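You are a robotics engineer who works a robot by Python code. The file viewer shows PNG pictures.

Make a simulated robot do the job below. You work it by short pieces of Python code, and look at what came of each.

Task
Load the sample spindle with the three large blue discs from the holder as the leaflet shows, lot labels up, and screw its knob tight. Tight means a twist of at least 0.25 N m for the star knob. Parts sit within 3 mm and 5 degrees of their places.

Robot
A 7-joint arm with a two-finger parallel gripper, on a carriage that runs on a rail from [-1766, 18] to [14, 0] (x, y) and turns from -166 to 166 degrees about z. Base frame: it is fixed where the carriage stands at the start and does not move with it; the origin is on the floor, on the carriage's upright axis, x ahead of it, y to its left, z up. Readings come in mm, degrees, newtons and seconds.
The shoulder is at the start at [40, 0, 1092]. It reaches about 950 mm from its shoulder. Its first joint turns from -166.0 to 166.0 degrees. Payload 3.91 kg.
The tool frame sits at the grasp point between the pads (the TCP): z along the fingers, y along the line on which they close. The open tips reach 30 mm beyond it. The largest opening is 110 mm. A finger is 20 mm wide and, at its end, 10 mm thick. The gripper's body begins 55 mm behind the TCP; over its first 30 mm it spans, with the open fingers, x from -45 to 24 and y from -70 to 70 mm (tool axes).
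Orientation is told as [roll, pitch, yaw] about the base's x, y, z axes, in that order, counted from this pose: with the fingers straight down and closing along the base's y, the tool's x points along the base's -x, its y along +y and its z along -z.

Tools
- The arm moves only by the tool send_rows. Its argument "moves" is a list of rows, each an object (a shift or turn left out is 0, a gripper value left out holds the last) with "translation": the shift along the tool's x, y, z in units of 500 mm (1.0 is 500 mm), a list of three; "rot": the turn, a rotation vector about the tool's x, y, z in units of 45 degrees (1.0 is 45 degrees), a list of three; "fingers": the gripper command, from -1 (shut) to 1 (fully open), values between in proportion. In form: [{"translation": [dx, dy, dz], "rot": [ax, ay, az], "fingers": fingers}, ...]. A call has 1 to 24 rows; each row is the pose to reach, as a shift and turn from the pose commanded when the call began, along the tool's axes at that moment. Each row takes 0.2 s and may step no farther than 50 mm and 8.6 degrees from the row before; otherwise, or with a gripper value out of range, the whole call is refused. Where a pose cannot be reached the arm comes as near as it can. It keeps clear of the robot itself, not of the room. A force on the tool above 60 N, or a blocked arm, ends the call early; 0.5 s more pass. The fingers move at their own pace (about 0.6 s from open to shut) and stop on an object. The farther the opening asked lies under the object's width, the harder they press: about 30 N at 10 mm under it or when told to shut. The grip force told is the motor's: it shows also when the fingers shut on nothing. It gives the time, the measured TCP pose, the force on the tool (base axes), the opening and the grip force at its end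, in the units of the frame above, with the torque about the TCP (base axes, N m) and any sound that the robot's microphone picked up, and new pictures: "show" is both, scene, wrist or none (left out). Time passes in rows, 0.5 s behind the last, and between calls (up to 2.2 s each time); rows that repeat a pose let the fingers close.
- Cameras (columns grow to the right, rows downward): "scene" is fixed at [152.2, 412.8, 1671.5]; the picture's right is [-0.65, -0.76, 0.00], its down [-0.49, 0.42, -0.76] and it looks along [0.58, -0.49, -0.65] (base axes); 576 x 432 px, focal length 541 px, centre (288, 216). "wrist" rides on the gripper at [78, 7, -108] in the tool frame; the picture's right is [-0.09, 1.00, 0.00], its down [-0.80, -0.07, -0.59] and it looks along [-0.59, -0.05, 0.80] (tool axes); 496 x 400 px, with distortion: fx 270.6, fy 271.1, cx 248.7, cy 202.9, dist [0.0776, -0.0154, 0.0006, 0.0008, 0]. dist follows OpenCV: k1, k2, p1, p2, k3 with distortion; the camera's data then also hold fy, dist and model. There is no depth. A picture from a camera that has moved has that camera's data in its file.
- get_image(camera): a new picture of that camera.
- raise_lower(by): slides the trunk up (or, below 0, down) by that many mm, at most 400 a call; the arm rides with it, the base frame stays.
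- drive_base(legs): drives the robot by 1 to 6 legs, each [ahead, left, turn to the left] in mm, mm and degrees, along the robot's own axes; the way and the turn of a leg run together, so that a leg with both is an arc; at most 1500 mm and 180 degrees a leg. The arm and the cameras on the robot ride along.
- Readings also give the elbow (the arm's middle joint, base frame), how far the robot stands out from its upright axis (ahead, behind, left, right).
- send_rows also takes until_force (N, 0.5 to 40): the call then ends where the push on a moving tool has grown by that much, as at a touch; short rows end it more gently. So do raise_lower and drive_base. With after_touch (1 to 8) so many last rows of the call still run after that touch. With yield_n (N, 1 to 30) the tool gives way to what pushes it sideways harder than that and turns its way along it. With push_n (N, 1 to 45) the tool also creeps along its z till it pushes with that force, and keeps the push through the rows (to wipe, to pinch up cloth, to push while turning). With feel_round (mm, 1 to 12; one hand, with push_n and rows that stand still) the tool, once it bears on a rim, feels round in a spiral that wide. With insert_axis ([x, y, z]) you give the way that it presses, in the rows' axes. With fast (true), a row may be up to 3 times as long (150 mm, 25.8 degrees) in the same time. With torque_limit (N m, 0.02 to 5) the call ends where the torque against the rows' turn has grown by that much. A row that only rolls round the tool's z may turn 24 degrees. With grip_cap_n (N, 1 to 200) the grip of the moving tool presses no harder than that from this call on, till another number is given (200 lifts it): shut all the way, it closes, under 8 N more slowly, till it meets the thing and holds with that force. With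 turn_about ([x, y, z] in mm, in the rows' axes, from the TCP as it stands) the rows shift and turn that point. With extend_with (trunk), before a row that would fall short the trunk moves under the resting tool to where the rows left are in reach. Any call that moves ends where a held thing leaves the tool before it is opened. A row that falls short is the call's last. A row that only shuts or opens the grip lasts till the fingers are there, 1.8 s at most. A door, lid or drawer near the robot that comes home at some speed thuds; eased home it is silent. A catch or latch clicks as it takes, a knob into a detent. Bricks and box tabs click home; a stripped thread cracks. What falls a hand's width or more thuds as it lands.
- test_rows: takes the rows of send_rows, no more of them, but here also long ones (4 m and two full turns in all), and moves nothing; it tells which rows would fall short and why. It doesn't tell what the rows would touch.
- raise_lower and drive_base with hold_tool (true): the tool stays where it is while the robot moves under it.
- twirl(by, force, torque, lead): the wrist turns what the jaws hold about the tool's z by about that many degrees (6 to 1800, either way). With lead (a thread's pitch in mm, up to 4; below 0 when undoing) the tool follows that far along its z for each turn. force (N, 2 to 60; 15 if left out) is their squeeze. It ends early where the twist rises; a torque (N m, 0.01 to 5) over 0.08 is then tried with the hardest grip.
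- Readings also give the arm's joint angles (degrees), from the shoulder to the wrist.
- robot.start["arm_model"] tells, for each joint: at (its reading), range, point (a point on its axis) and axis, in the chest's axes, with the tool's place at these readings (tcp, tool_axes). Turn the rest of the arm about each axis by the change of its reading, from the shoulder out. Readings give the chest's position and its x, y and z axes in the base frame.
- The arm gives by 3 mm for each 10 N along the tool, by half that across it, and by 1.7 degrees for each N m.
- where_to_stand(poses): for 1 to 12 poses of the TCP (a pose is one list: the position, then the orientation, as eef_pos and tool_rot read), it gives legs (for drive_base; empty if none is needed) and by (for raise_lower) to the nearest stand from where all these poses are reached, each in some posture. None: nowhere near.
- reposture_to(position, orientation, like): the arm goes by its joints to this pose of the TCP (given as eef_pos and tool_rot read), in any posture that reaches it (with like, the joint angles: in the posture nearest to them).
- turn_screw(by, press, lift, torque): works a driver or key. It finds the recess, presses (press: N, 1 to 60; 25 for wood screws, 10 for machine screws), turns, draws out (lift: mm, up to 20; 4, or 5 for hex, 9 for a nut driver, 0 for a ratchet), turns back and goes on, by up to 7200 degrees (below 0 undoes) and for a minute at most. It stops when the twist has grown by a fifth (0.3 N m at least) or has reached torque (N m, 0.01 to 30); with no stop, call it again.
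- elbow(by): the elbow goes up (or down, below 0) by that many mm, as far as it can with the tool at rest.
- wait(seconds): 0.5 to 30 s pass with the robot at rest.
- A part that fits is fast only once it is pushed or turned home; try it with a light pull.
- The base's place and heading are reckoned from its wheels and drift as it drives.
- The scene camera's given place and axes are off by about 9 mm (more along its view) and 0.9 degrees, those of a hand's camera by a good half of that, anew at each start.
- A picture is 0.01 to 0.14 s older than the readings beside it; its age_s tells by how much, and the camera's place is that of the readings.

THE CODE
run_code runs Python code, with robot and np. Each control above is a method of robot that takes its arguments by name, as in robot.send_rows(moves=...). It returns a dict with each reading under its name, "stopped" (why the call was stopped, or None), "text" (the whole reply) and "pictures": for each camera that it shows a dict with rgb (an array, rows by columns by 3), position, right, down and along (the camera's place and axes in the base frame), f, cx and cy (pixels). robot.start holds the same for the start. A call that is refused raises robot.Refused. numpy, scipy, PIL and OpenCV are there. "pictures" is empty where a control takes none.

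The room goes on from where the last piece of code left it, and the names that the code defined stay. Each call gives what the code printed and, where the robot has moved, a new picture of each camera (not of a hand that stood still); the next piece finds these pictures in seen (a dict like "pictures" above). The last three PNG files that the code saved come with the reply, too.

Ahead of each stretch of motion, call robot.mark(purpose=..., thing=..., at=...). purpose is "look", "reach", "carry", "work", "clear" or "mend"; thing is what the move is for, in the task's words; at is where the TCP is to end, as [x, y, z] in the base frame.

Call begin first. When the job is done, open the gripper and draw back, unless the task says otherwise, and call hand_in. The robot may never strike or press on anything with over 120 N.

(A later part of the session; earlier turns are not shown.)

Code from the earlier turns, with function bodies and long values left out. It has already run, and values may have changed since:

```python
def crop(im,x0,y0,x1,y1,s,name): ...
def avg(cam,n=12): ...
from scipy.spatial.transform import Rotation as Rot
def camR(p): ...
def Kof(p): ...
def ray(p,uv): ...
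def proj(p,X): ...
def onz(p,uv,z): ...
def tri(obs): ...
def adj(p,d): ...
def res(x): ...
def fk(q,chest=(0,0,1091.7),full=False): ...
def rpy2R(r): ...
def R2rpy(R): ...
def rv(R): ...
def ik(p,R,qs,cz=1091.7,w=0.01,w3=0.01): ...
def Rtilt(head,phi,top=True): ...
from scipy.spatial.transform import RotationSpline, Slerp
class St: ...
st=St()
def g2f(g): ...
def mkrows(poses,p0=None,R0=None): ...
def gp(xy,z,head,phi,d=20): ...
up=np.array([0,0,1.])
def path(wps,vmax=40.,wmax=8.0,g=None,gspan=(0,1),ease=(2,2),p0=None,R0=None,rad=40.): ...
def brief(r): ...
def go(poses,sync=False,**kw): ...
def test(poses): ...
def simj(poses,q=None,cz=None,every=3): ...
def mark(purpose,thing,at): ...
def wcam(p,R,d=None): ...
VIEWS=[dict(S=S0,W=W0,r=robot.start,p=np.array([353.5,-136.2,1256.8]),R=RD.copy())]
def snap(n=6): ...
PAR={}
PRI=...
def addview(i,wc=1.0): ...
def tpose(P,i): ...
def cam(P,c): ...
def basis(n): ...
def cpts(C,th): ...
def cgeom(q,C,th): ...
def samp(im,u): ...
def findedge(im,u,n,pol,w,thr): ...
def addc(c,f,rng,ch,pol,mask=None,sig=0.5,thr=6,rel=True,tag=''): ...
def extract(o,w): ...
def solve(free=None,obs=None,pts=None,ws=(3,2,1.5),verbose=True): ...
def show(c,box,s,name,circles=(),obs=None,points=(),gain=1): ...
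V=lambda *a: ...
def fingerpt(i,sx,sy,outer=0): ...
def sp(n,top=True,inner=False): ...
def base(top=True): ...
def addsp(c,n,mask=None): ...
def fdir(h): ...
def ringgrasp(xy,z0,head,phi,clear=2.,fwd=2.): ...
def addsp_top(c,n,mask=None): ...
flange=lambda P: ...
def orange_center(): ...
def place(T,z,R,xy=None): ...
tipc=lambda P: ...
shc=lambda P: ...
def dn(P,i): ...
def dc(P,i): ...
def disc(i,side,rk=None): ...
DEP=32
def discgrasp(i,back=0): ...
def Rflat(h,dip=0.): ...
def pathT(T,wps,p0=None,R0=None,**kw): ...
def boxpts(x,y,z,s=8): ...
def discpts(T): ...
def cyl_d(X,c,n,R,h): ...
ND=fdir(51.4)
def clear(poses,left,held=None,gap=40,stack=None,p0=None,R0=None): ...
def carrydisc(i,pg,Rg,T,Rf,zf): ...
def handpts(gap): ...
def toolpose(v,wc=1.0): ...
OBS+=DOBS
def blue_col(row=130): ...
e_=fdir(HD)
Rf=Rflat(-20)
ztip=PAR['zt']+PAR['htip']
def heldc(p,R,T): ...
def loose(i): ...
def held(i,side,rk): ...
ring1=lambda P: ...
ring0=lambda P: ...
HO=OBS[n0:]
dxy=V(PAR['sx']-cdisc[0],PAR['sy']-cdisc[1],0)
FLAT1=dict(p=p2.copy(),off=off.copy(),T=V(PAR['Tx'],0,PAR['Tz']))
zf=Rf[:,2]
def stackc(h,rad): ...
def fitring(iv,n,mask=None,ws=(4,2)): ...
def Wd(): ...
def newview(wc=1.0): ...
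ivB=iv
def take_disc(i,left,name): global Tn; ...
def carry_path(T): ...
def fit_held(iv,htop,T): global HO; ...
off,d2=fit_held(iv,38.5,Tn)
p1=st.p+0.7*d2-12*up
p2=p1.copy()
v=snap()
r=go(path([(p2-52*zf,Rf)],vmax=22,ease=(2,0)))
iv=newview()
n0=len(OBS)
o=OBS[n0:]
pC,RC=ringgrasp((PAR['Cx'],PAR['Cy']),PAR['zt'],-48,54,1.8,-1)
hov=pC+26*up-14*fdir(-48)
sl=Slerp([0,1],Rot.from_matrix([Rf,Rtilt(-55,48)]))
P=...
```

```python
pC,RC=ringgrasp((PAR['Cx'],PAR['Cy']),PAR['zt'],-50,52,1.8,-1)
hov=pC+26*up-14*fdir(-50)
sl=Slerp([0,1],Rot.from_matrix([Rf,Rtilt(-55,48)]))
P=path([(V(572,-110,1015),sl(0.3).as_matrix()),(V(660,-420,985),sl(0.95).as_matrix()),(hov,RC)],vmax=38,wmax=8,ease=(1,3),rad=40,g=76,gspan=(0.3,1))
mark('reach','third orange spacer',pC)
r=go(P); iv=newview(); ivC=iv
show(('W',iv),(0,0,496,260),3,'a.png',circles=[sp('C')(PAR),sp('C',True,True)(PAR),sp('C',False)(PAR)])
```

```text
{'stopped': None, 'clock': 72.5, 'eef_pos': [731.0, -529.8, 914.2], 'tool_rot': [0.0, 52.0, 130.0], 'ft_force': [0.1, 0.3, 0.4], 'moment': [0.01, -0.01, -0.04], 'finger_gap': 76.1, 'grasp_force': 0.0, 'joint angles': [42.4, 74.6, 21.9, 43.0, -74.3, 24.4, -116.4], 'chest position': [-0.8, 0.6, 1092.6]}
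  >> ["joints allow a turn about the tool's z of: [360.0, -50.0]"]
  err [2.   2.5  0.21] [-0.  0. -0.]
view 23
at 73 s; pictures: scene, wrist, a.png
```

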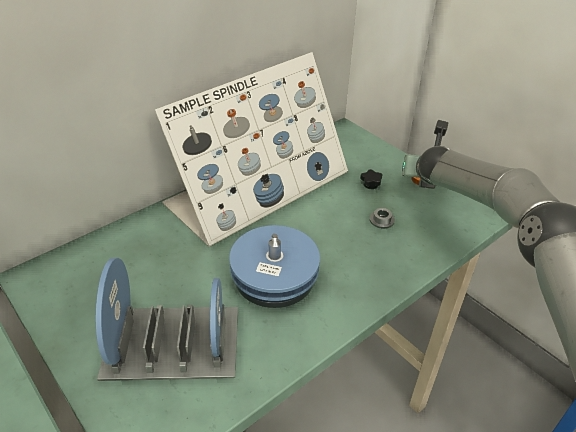

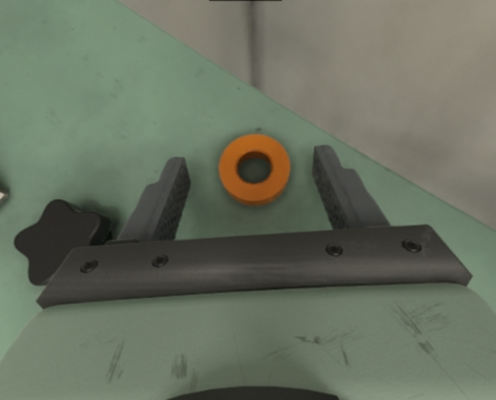

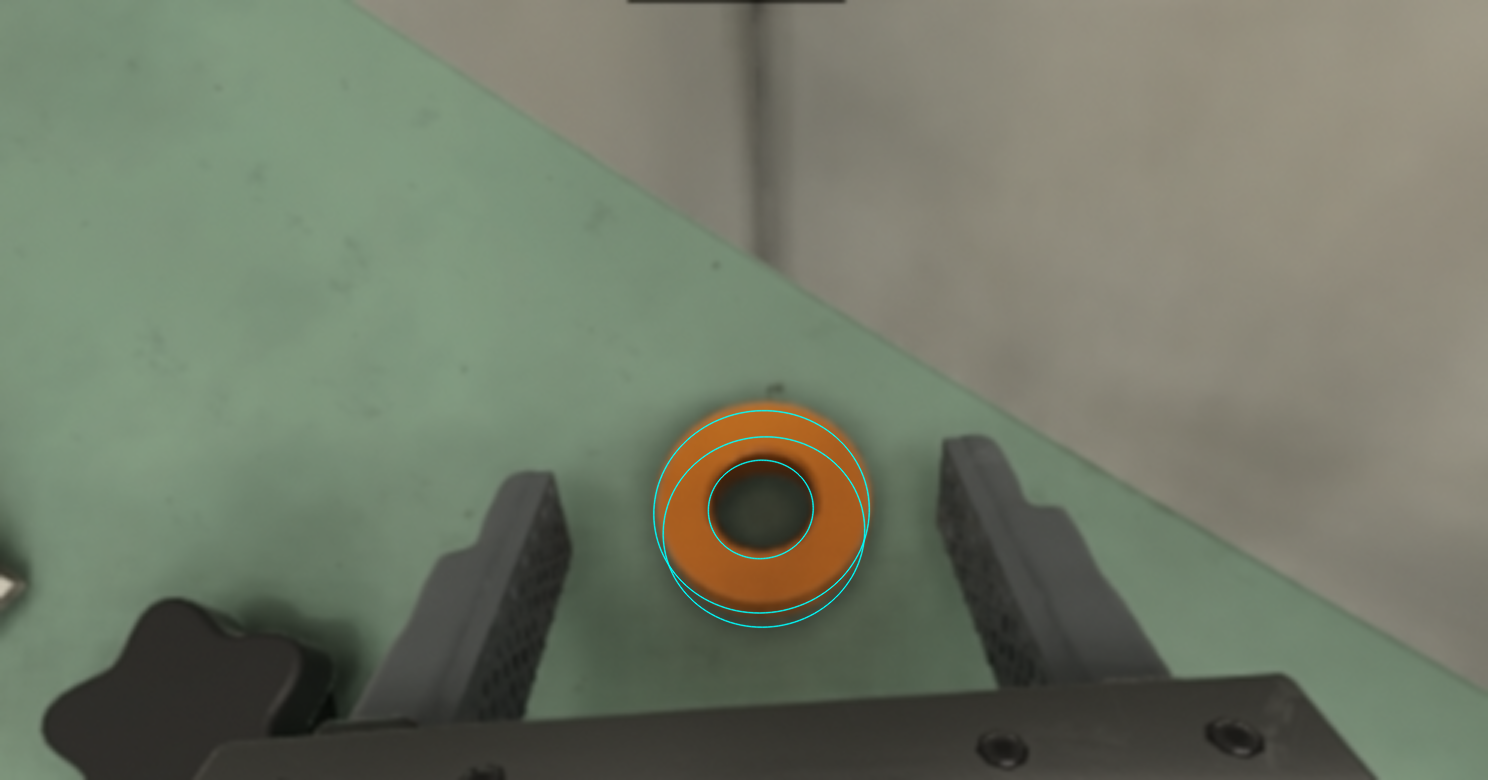

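```python
def fitring2(iv,n,mask=None,ws=(4,2),freez=False):
    n0=len(OBS);c=('W',iv);addc(c,sp(n),(75,285),'or',-1,mask);addc(c,sp(n,True,True),(0,360),'r',1,mask);o=OBS[n0:];del OBS[n0:]
    if freez:
        z=PAR['zt'];solve([n+'x',n+'y','zt'],o,[],ws=ws);PAR['zt']=z
    solve([n+'x',n+'y'],o,[],ws=ws);return o
fitring2(iv,'C',freez=True)
p_,R_=tpose(PAR,iv);offc=p_-st.p;print(offc)
pC,RC=ringgrasp((PAR['Cx'],PAR['Cy']),PAR['zt'],-50,52,2.0,-1);pC[:2]-=0.8*offc[:2]
t=test([(pC,RC)]);print(t);assert t.startswith('every')
mark('reach','third orange spacer',pC)
r=go(path([(pC,RC)],vmax=13,ease=(1,2)))
c=orange_center();e=proj(wcam(st.p+0.8*offc,st.R,Wd()),sp('C')(PAR)[0]);print(c,e)
assert abs(r['ft_force'][2])<2 and np.linalg.norm(c-e)<6
r=go([(st.p,st.R,0)])
iv=newview(); o=fitring2(iv,'C',lambda x,y:(np.abs(x-251)<38),freez=True)
p_,R_=tpose(PAR,iv); ringT=R_.T@(V(PAR['Cx'],PAR['Cy'],PAR['zt'])-p_); print(ringT)
show(('W',iv),(120,90,380,260),5,'a.png',obs=o)
```

```text
cost 7.4 82
Cx=749.22±0.16, Cy=-557.35±0.17, zt=859.99±0.44
cost 7.7 81
Cx=749.27±0.06, Cy=-557.40±0.06
[1.38 1.01 0.32]
every row is in reach
{'stopped': None, 'clock': 73.8, 'eef_pos': [738.0, -545.9, 887.7], 'tool_rot': [0.0, 52.0, 130.0], 'ft_force': [0.1, 1.1, 0.0], 'moment': [0.0, 0.04, -0.02], 'finger_gap': 76.1, 'grasp_force': 0.1, 'joint angles': [42.0, 82.7, 26.5, 30.8, -70.4, 26.3, -126.8], 'chest position': [-0.7, 0.5, 1092.6]}
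  >> ["joints allow a turn about the tool's z of: [340.0, -40.0]"]
  err [ 0.43 -0.31 -0.49] [0. 0. 0.]
[248.21 179.15] [250.13 175.17]
{'stopped': None, 'clock': 74.9, 'eef_pos': [738.0, -545.7, 887.8], 'tool_rot': [0.0, 52.0, 130.0], 'ft_force': [-0.7, -0.9, 0.1], 'moment': [0.01, -0.02, 0.02], 'finger_gap': 48.4, 'grasp_force': 30.5, 'joint angles': [42.0, 82.6, 26.5, 30.8, -70.4, 26.2, -126.8], 'chest position': [-0.7, 0.6, 1092.6]}
  >> ['mean force: [-0.07, -0.17, -0.05]', "joints allow a turn about the tool's z of: [340.0, -40.0]"]
  err [ 0.43 -0.11 -0.39] [0. 0. 0.]
view 24
cost 6.3 74
Cx=747.94±0.13, Cy=-557.26±0.14, zt=860.16±0.38
cost 6.6 73
Cx=748.04±0.06, Cy=-557.36±0.05
[-12.96   0.02  29.48]
at 75 s; pictures: scene, wrist, a.png
```

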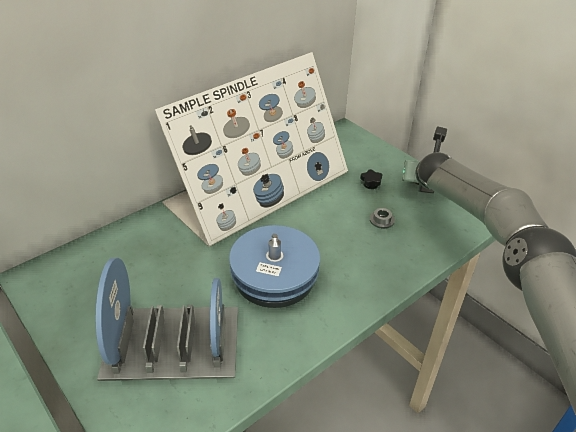

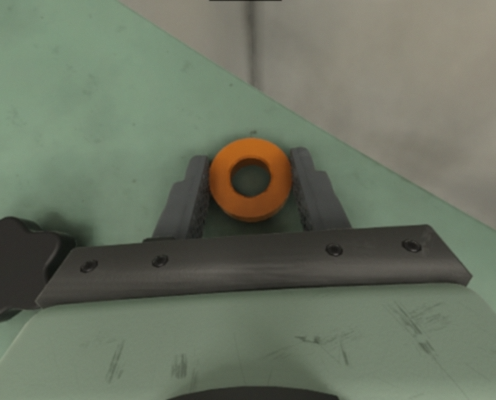

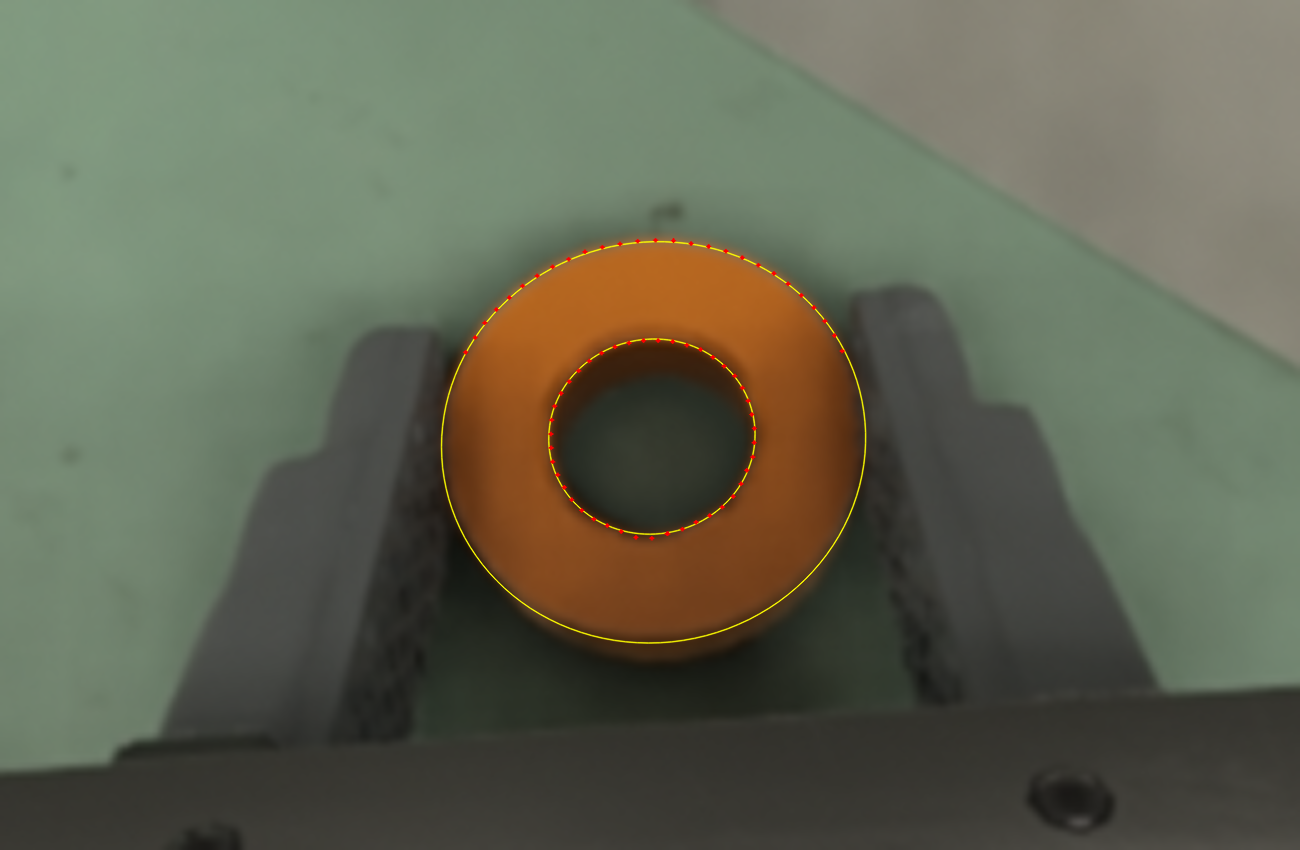

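```python
Rp=Rtilt(-32,52); ph=place(ringT,ztip+10,Rp)
P=path([(st.p+65*up-15*fdir(-50),st.R),(V(*(0.2*st.p+0.8*ph)[:2],ph[2]+12),Rtilt(-40,52)),(ph,Rp)],vmax=38,ease=(2,2),rad=35)
pe=place(ringT,PAR['zt']+61.5,Rp)
cl=clear(P+[(pe,Rp)],[0,3],None,49);t=test(P+[(pe,Rp)]);print(len(P),cl,t);simj(P+[(pe,Rp)])
assert t.startswith('every') and cl['D0'][0]>20
mark('carry','third orange spacer',pe)
r=go(P); iv=newview(); p_,R_=tpose(PAR,iv)
show(('W',iv),(120,90,380,260),5,'a.png',circles=[(p_+R_@ringT+13.5*up,25),(p_+R_@ringT+13.5*up,12.3),tipc(PAR),stackc(61.5,87.1)]);print(p_+R_@ringT)
```

```text
17 {'D0': (51.1, 17), 'D3': (214.1, 17), 'table': (7.3, 0), 'shaft': (12.5, 17), 'leaflet': (84.1, 0)} every row is in reach
0 [ 736. -543.  900.] [  42.   80.   25.   35.  -71.   25. -124.] dq 4.0 e 0.0
3 [ 727. -492.  961.] [  40.   64.   16.   56.  -74.   22. -109.] dq 9.0 e 0.0
6 [ 725. -384.  982.] [ 29.  52.   7.  75. -87.  20. -85.] dq 7.0 e 0.0
9 [ 724. -276. 1002.] [ 21.  45.   7.  87. -93.  24. -73.] dq 3.0 e 0.0
12 [ 722. -169. 1021.] [ 13.  40.   9.  93. -92.  30. -70.] dq 3.0 e 0.0
15 [ 718.  -72. 1014.] [  6.  38.  11.  98. -97.  32. -64.] dq 2.0 e 0.0
17 [717. -60. 950.] [   5.   45.   10.   98. -109.   33.  -51.] dq 12.0 e 0.0
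{'stopped': None, 'clock': 78.8, 'eef_pos': [715.8, -59.2, 1013.7], 'tool_rot': [-0.1, 51.8, 147.8], 'ft_force': [-0.4, 0.1, 0.6], 'moment': [0.03, -0.01, 0.08], 'finger_gap': 48.4, 'grasp_force': 30.0, 'joint angles': [11.5, 39.1, 19.5, 98.0, -99.7, 36.2, -64.6], 'chest position': [-0.7, 0.5, 1092.7]}
  >> ["joints allow a turn about the tool's z of: [240.0, -110.0]"]
  err [-1.62  0.72  1.  ] [ 0.16  0.14 -0.12]
view 25
[729.64 -67.61 984.69]
at 79 s; pictures: scene, wrist, a.png
```

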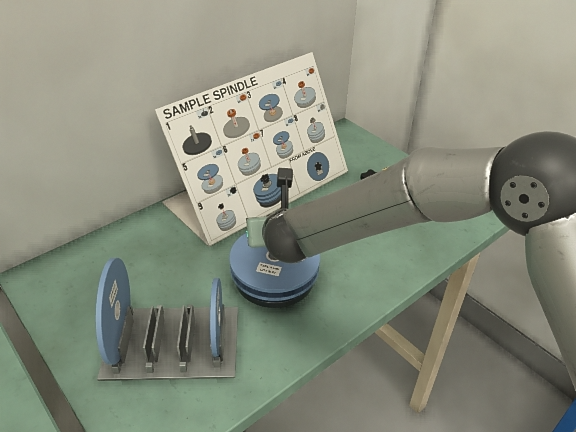

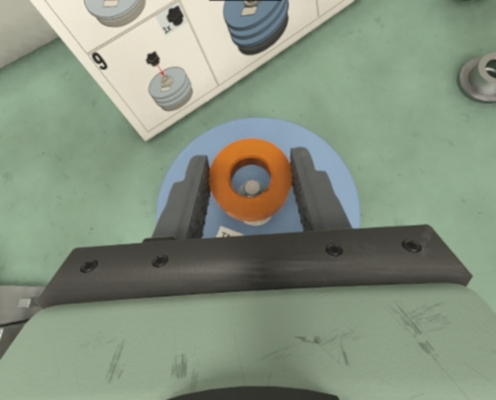

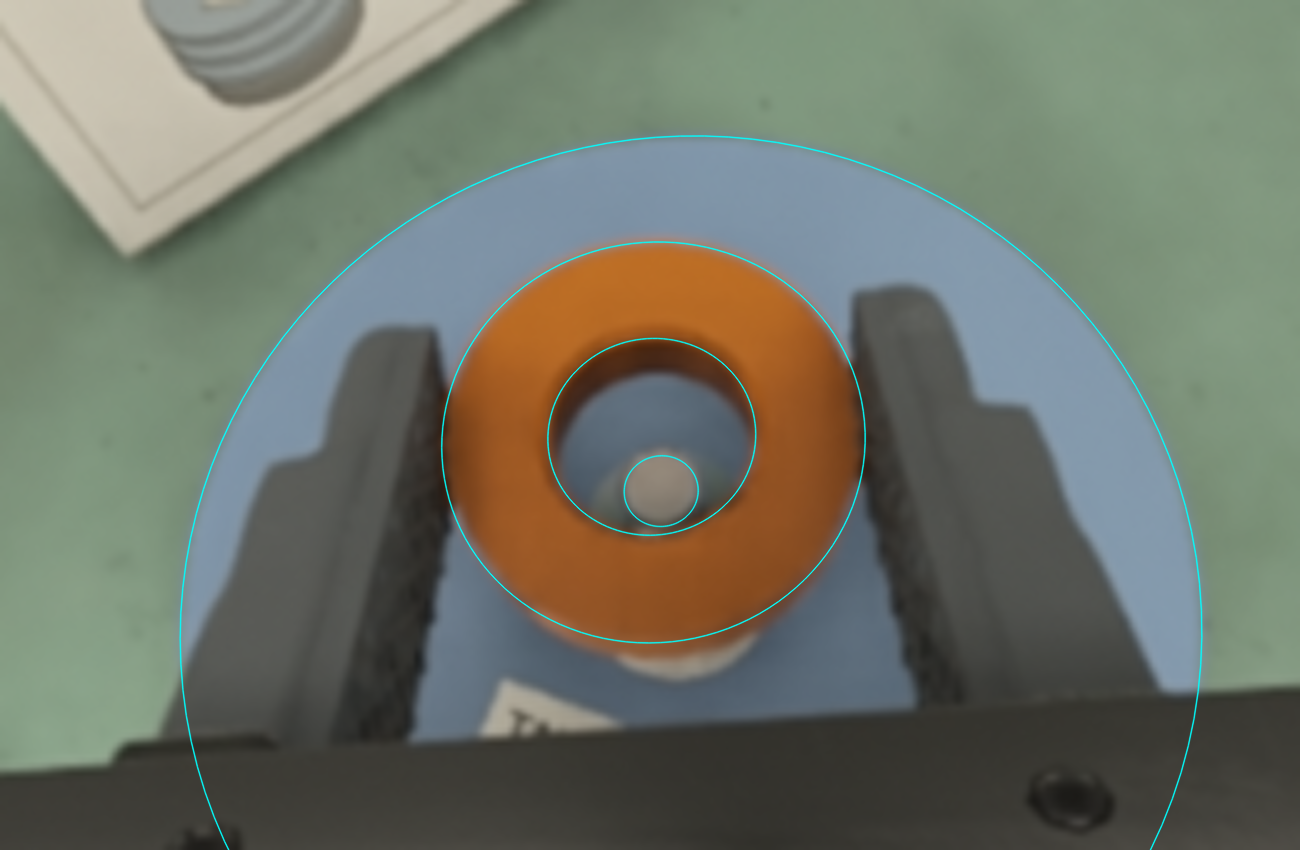

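```python
zs=PAR['zt']+61.5
corr=V(0.5,-0.2,0)
mark('carry','third orange spacer',place(ringT,zs,Rp))
r=go(path([(place(ringT,ztip-2,Rp)+corr,Rp),(place(ringT,zs-0.5,Rp)+corr,Rp)],vmax=5.0,ease=(0,1),rad=3),until_force=9)
iv=newview(0);p_,R_=tpose(PAR,iv);print(p_+R_@ringT,zs)
show(('W',iv),(100,30,400,260),4,'a.png',circles=[stackc(75.5,25),tipc(PAR),stackc(61.5,87.1)])
```

```text
{'stopped': None, 'clock': 81.8, 'eef_pos': [717.9, -59.2, 951.5], 'tool_rot': [0.1, 52.0, 147.8], 'ft_force': [-2.7, 1.1, 6.2], 'moment': [0.0, 0.09, 0.0], 'finger_gap': 48.4, 'grasp_force': 30.1, 'joint angles': [10.1, 45.5, 17.6, 98.1, -109.6, 37.2, -53.8], 'chest position': [-1.3, 0.7, 1092.9]}
  >> ["joints allow a turn about the tool's z of: [280.0, -200.0]"]
  err [-0.02  0.92  2.3 ] [-0.05  0.03 -0.28]
view 26
[731.04 -68.15 922.68] 921.3395300024199
at 82 s; pictures: scene, wrist, a.png
```

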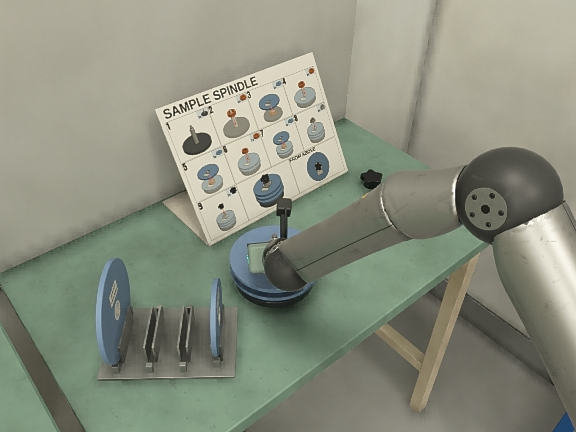

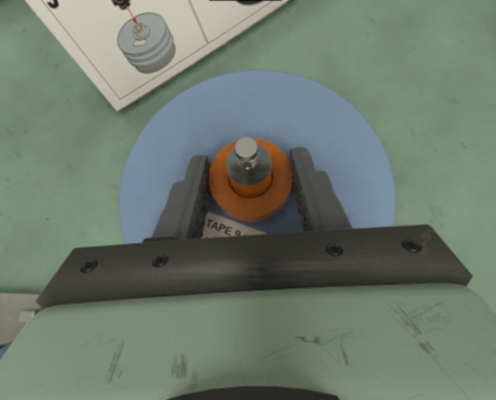

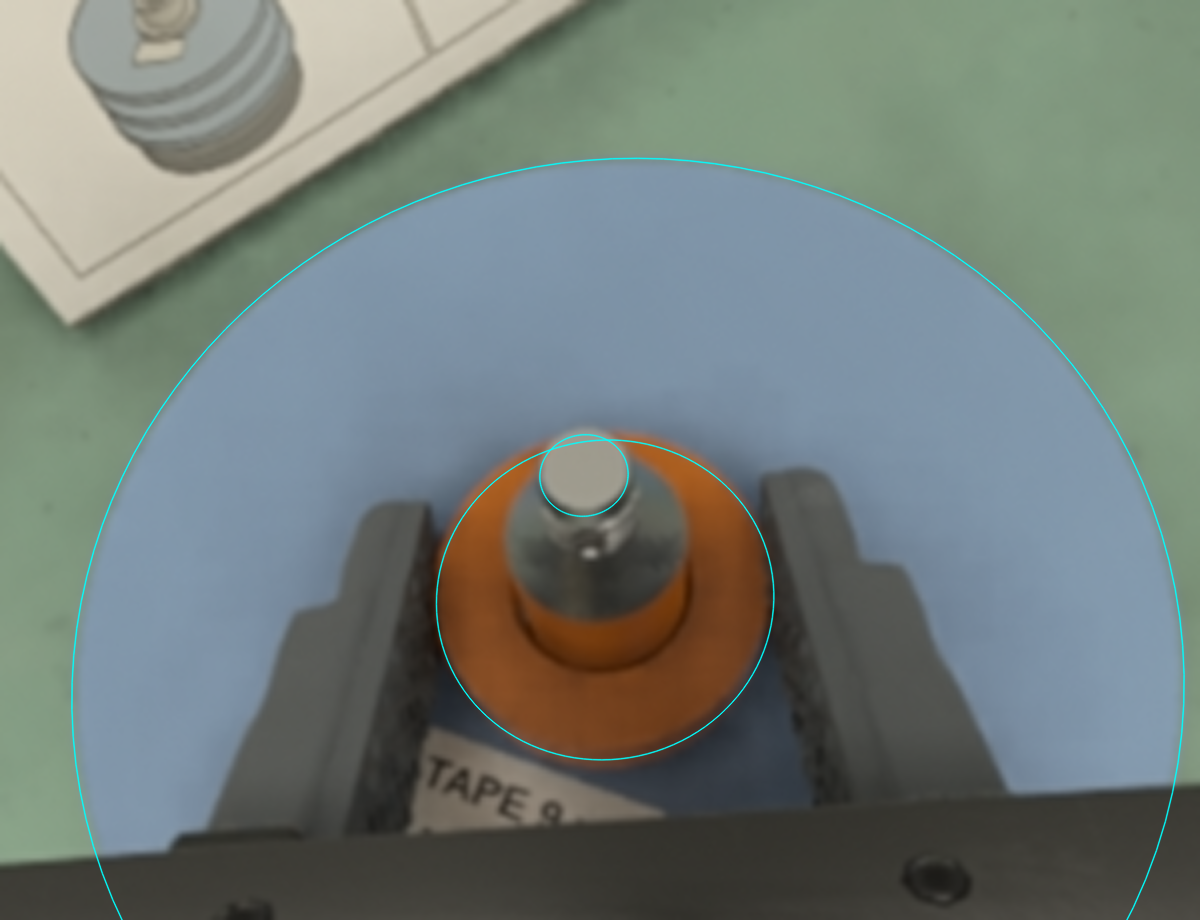

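```python
ph,Rg=discgrasp(3,DEP+24);pg,_=discgrasp(3)
mark('clear','third orange spacer',st.p+20*up)
r=go([(st.p+1.0*up,st.R,64),(st.p+1.5*up,st.R,64),(st.p+8*up,st.R,64),(st.p+20*up-4*fdir(-32),st.R,64)])
Pa=path([(V(682,-22,1045),Rtilt(-33,46)),(ph-65*ND+4*up,Rg),(ph,Rg)],vmax=38,ease=(1,2),rad=45,g=44,gspan=(0.35,1))
cl=clear(Pa,[0,3],gap=64);print(cl);t=test(Pa+[(pg,Rg)]);print(t)
assert min(x[0] for x in cl.values())>14 and t.startswith('every')
mark('reach','third large blue disc',pg)
r=go(Pa); iv=newview()
show(('W',iv),(0,0,496,260),3,'a.png',circles=[disc(i,s_)(PAR) for i in (3,) for s_ in (-1,1)])
```

```text
{'stopped': None, 'clock': 83.1, 'eef_pos': [713.9, -58.3, 969.1], 'tool_rot': [0.1, 52.0, 147.8], 'ft_force': [-0.3, 0.0, -0.1], 'moment': [0.0, 0.0, 0.01], 'finger_gap': 64.2, 'grasp_force': 0.0, 'joint angles': [10.1, 43.1, 17.7, 99.0, -107.2, 36.7, -55.9], 'chest position': [-0.6, 0.6, 1092.7]}
  >> ["joints allow a turn about the tool's z of: [280.0, -120.0]"]
  err [-0.63 -0.3  -0.1 ] [-0.05  0.03 -0.28]
{'D0': (36.3, 6), 'D3': (24.8, 11), 'table': (89.7, 0), 'shaft': (17.4, 0), 'leaflet': (132.2, 0)}
every row is in reach
{'stopped': None, 'clock': 86.0, 'eef_pos': [725.4, 282.3, 1073.2], 'tool_rot': [0.0, 29.9, 141.2], 'ft_force': [0.3, -0.2, -0.1], 'moment': [-0.02, 0.01, 0.06], 'finger_gap': 44.1, 'grasp_force': 0.2, 'joint angles': [-18.1, 58.9, 33.0, 43.5, -57.9, 78.5, -96.1], 'chest position': [-0.7, 0.7, 1092.4]}
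  >> ["joints allow a turn about the tool's z of: [280.0, -80.0]"]
  err [ 1.61  0.08 -0.03] [ 0.06  0.08 -0.2 ]
view 27
at 86 s; pictures: scene, wrist, a.png
```

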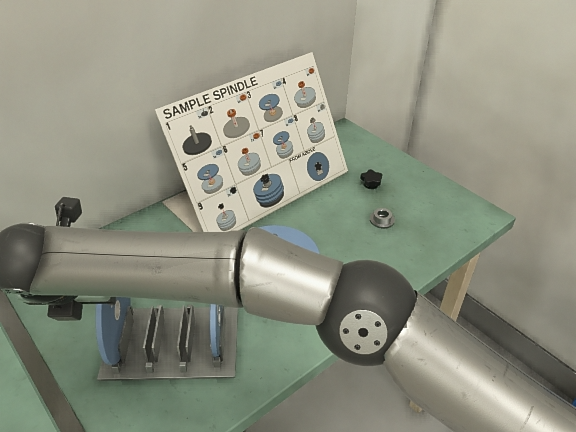

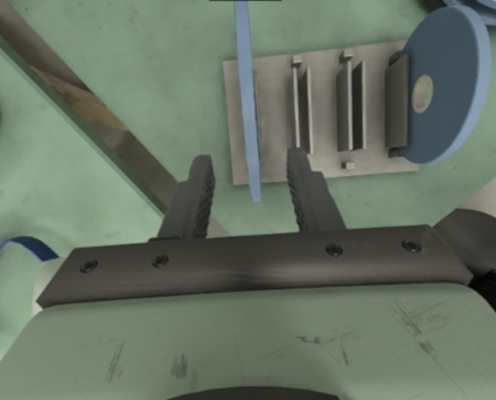

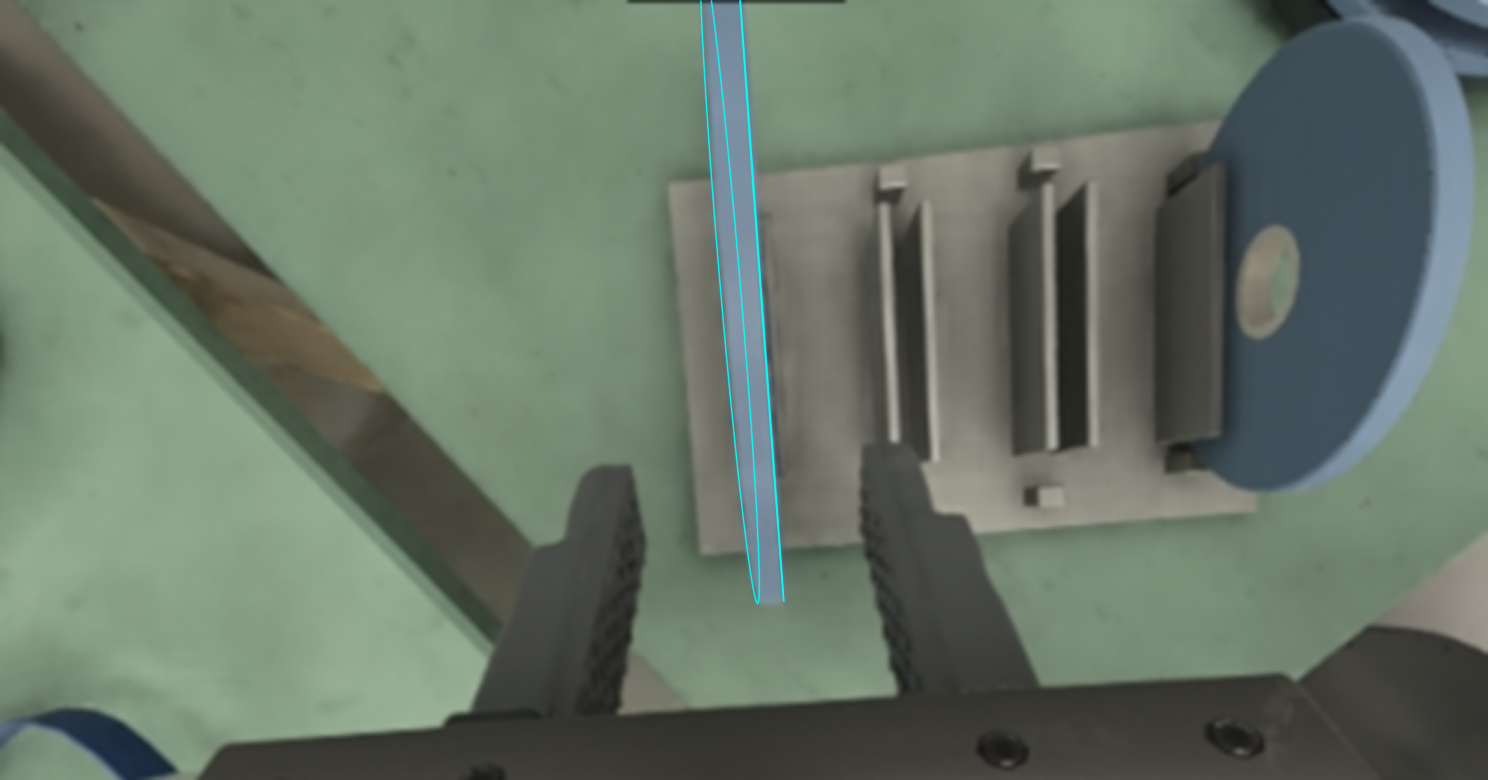

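```python
PAR['D3x']-=0.6*ND[0];PAR['D3y']-=0.6*ND[1]
take_disc(3,[0],'third large blue disc')
def carry_path3(T):
    c=st.p+st.R@T;sl=Slerp([0,1],Rot.from_matrix([st.R,Rf]));S_=V(PAR['sx'],PAR['sy'],ztip+16)+dxy
    c1=c+88*up-24*e_;c2=c+168*up-50*e_-85*ND;c3=V(*(0.17*c2+0.83*S_)[:2],S_[2]+55)
    return pathT(T,[(c1,st.R),(c2,sl(0.17).as_matrix()),(c3,sl(0.9).as_matrix()),(S_,Rf)],vmax=34,wmax=7.8,ease=(3,2),rad=26)
Pc=carry_path3(Tn);cl=clear(Pc,[0],discpts(Tn),8);print(len(Pc),cl);t=test(Pc);print(t);simj(Pc,every=2)
c0=st.p+st.R@Tn
for P_ in Pc[:8]:
    X=discpts(Tn)@P_[1].T+P_[0];k=X[:,2].argmin();print(round(X[k,2]-PAR['zt'],1),round((X[k]-c0)@ND,1),round((X[k]-c0)@e_,1))
print(tri([(cam(PAR,('W',27)),(1097/3,445/3)),(cam(PAR,('W',18)),(932/3,457/3)),(cam(PAR,('S',10)),(85+512/5,180+842/5))]))
```

```text
{'stopped': None, 'clock': 87.4, 'eef_pos': [747.2, 264.2, 1023.9], 'tool_rot': [0.0, 30.0, 141.3], 'ft_force': [-0.3, -0.8, -0.8], 'moment': [-0.01, 0.01, 0.0], 'finger_gap': 30.2, 'grasp_force': 0.0, 'joint angles': [-16.7, 62.8, 31.5, 43.4, -58.6, 73.8, -96.0], 'chest position': [-0.8, 0.6, 1092.4]}
  >> ["joints allow a turn about the tool's z of: [280.0, -70.0]"]
  err [ 1.72 -0.32 -0.83] [-0.   0.  -0.1]
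245.5 19
{'stopped': None, 'clock': 87.9, 'eef_pos': [747.2, 264.0, 1024.0], 'tool_rot': [0.0, 30.0, 141.3], 'ft_force': [-0.4, -0.1, 0.2], 'moment': [-0.02, -0.01, -0.04], 'finger_gap': 8.5, 'grasp_force': 30.1, 'joint angles': [-16.6, 62.8, 31.5, 43.5, -58.6, 73.8, -96.0], 'chest position': [-0.7, 0.6, 1092.4]}
  >> ['mean force: [-0.16, -0.01, -0.14]', "joints allow a turn about the tool's z of: [280.0, -70.0]"]
  err [ 1.72 -0.52 -0.73] [-0.   0.  -0.1]
view 28
[-0.13  0.58 84.29]
22 {'D0': (26.1, 10), 'table': (8.8, 0), 'shaft': (19.3, 21), 'leaflet': (35.9, 0)}
every row is in reach
0 [ 744.  266. 1033.] [-17.  62.  31.  44. -58.  74. -96.] dq 1.0 e 0.0
2 [ 735.  273. 1073.] [-19.  59.  30.  41. -55.  78. -98.] dq 2.0 e 0.0
4 [ 711.  272. 1127.] [ -20.   53.   28.   45.  -54.   81. -101.] dq 5.0 e 0.0
6 [ 667.  252. 1166.] [ -19.   42.   26.   61.  -56.   80. -103.] dq 7.0 e 0.0
8 [ 648.  224. 1170.] [ -20.   36.   22.   73.  -61.   77. -107.] dq 6.0 e 0.0
10 [ 648.  188. 1146.] [ -20.   34.   18.   84.  -71.   72. -110.] dq 6.0 e 0.0
12 [ 648.  149. 1121.] [ -20.   33.   13.   95.  -84.   67. -109.] dq 7.0 e 0.0
14 [ 648.  106. 1096.] [ -20.   32.    9.  105.  -99.   64. -106.] dq 8.0 e 0.0
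16 [ 648.   59. 1072.] [ -18.   34.    4.  114. -118.   64. -101.] dq 10.0 e 0.0
18 [ 650.   10. 1044.] [ -14.   37.   -2.  120. -138.   68.  -96.] dq 10.0 e 0.0
20 [ 653.  -31. 1000.] [ -11.   44.   -6.  121. -151.   74.  -92.] dq 5.0 e 0.0
21 [654. -39. 990.] [ -10.   46.   -7.  120. -154.   75.  -92.] dq 2.0 e 0.0
12.8 4.0 -2.2
28.7 4.0 -6.5
52.7 4.0 -13.0
83.7 1.5 -21.2
109.2 -17.3 -26.2
131.4 -46.5 -36.5
154.1 -75.1 -38.9
169.7 -102.9 -42.1
(array([668.63, 171.33, 903.71]), [array([-0.82,  0.59]), array([ 0.25, -0.08]), array([ 0.3 , -0.34])])
at 88 s; pictures: scene, wrist
```

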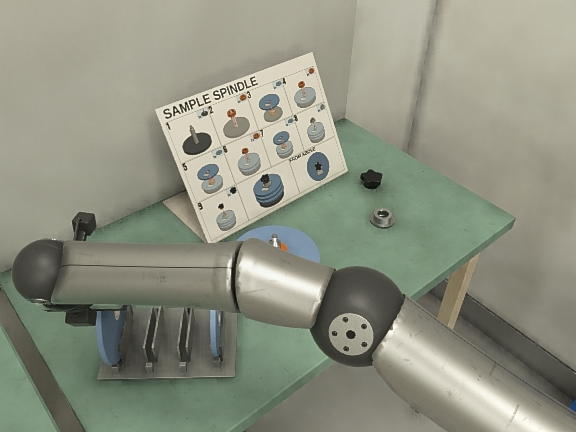

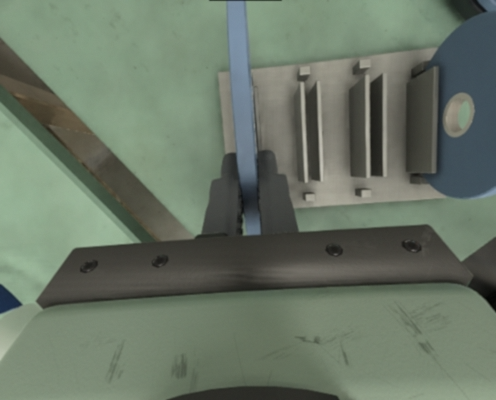

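```python
mark('carry','third large blue disc',FLAT1['p']+14*up)
r=go(Pc); iv=newview()
for k in range(6): PAR[f'v{iv}_{k}']=PAR[f'v11_{k}']
off,d3=fit_held(iv,61.5,Tn+[0,0,1])
```

```text
{'stopped': None, 'clock': 92.8, 'eef_pos': [653.7, -39.2, 990.2], 'tool_rot': [89.8, -0.1, -110.2], 'ft_force': [1.1, -0.3, -1.7], 'moment': [0.04, 0.15, -0.03], 'finger_gap': 8.5, 'grasp_force': 30.1, 'joint angles': [-1.4, 45.6, 3.4, 120.3, -155.4, 77.9, -98.1], 'chest position': [-0.6, 0.6, 1092.4]}
  >> ["joints allow a turn about the tool's z of: [290.0, -170.0]"]
  err [ 0.04  0.3  -0.14] [-0.03  0.22 -0.2 ]
view 29
cost 12.1 126
Tx=-1.23±0.27, Tz=85.98±0.40
off [-3.88  2.99 -2.59] [-0.01 -0.13 -0.06] disc [-0.23  0.86 13.6 ]
at 93 s; pictures: scene, wrist, a.png, b.png
```

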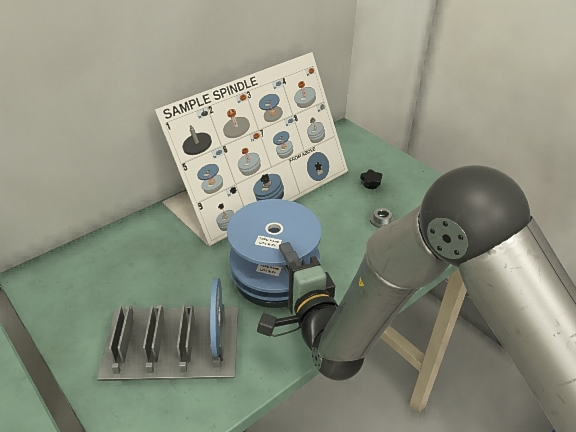

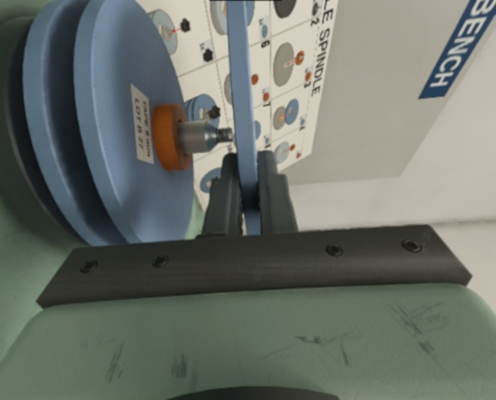

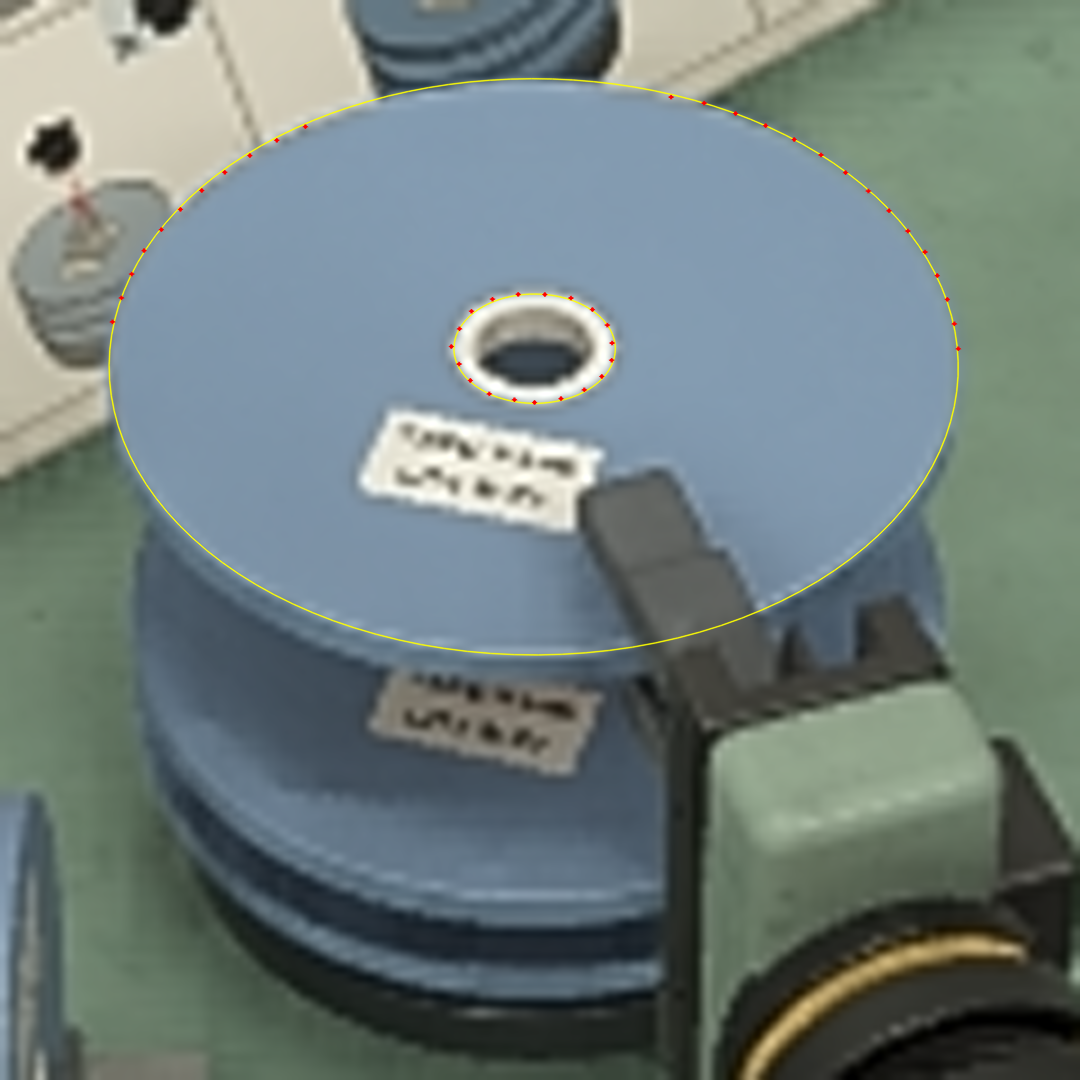

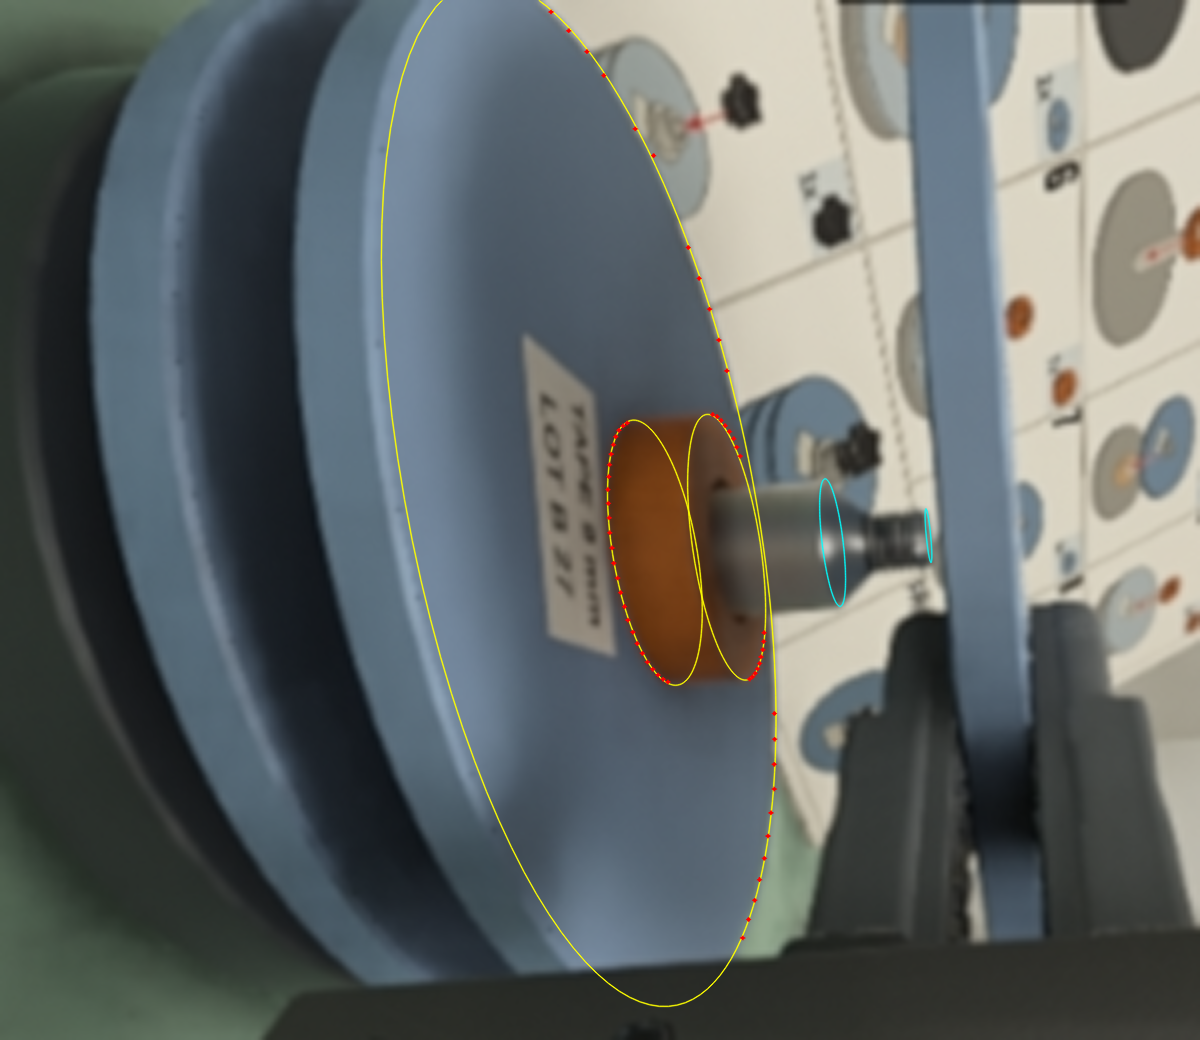

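```python
p1=st.p+0.7*d3-12*up;p2=p1.copy();p2[2]=PAR['zt']+82.6-off[2]
mark('carry','third large blue disc',p2)
r=go(path([(p1,Rf),(p2,Rf)],vmax=5,ease=(0,1),rad=3),until_force=7)
assert not r['stopped'] and r['ft_force'][2]<1
p3=p2-52*zf-2*up
mark('clear','third large blue disc',p3)
r=go([(p2,Rf,13),(p2-5*zf-0.7*up,Rf),(p2-13*zf-2*up,Rf),(p2-30*zf-2*up,Rf),(p3,Rf)])
iv=newview()
for k in range(6): PAR[f'v{iv}_{k}']=PAR[f'v29_{k}']
show(('S',iv),(220,200,330,320),9,'a.png',circles=[stackc(84.5,87.1),stackc(75.5,87.1),stackc(0,79.3)])
show(('W',iv),(100,0,350,260),4,'b.png',circles=[stackc(84.5,87.1),stackc(75.5,87.1),tipc(PAR)])
crop(VIEWS[iv]['W']['rgb'],205,195,265,240,16,'c.png')
```

```text
{'stopped': None, 'clock': 95.1, 'eef_pos': [653.0, -40.6, 945.3], 'tool_rot': [89.7, -0.1, -110.3], 'ft_force': [-0.2, 0.5, -2.8], 'moment': [0.03, 0.15, 0.01], 'finger_gap': 8.5, 'grasp_force': 29.4, 'joint angles': [-2.0, 52.3, 2.5, 118.0, -155.9, 81.6, -95.8], 'chest position': [-0.5, 0.6, 1092.4]}
  >> ["joints allow a turn about the tool's z of: [280.0, -180.0]"]
  err [-0.82 -0.5   0.27] [ 0.01  0.32 -0.3 ]
{'stopped': None, 'clock': 96.8, 'eef_pos': [604.3, -22.7, 944.9], 'tool_rot': [89.7, -0.1, -110.2], 'ft_force': [-0.3, -0.7, 0.0], 'moment': [0.0, -0.01, -0.01], 'finger_gap': 12.9, 'grasp_force': 0.1, 'joint angles': [-3.7, 50.8, 4.1, 126.2, -153.5, 88.4, -94.2], 'chest position': [0.6, -0.0, 1092.4]}
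  >> ["joints allow a turn about the tool's z of: [280.0, -170.0]"]
  err [-0.66 -0.38  1.87] [ 0.01  0.32 -0.2 ]
view 30
at 97 s; pictures: scene, wrist, a.png, b.png, c.png
```

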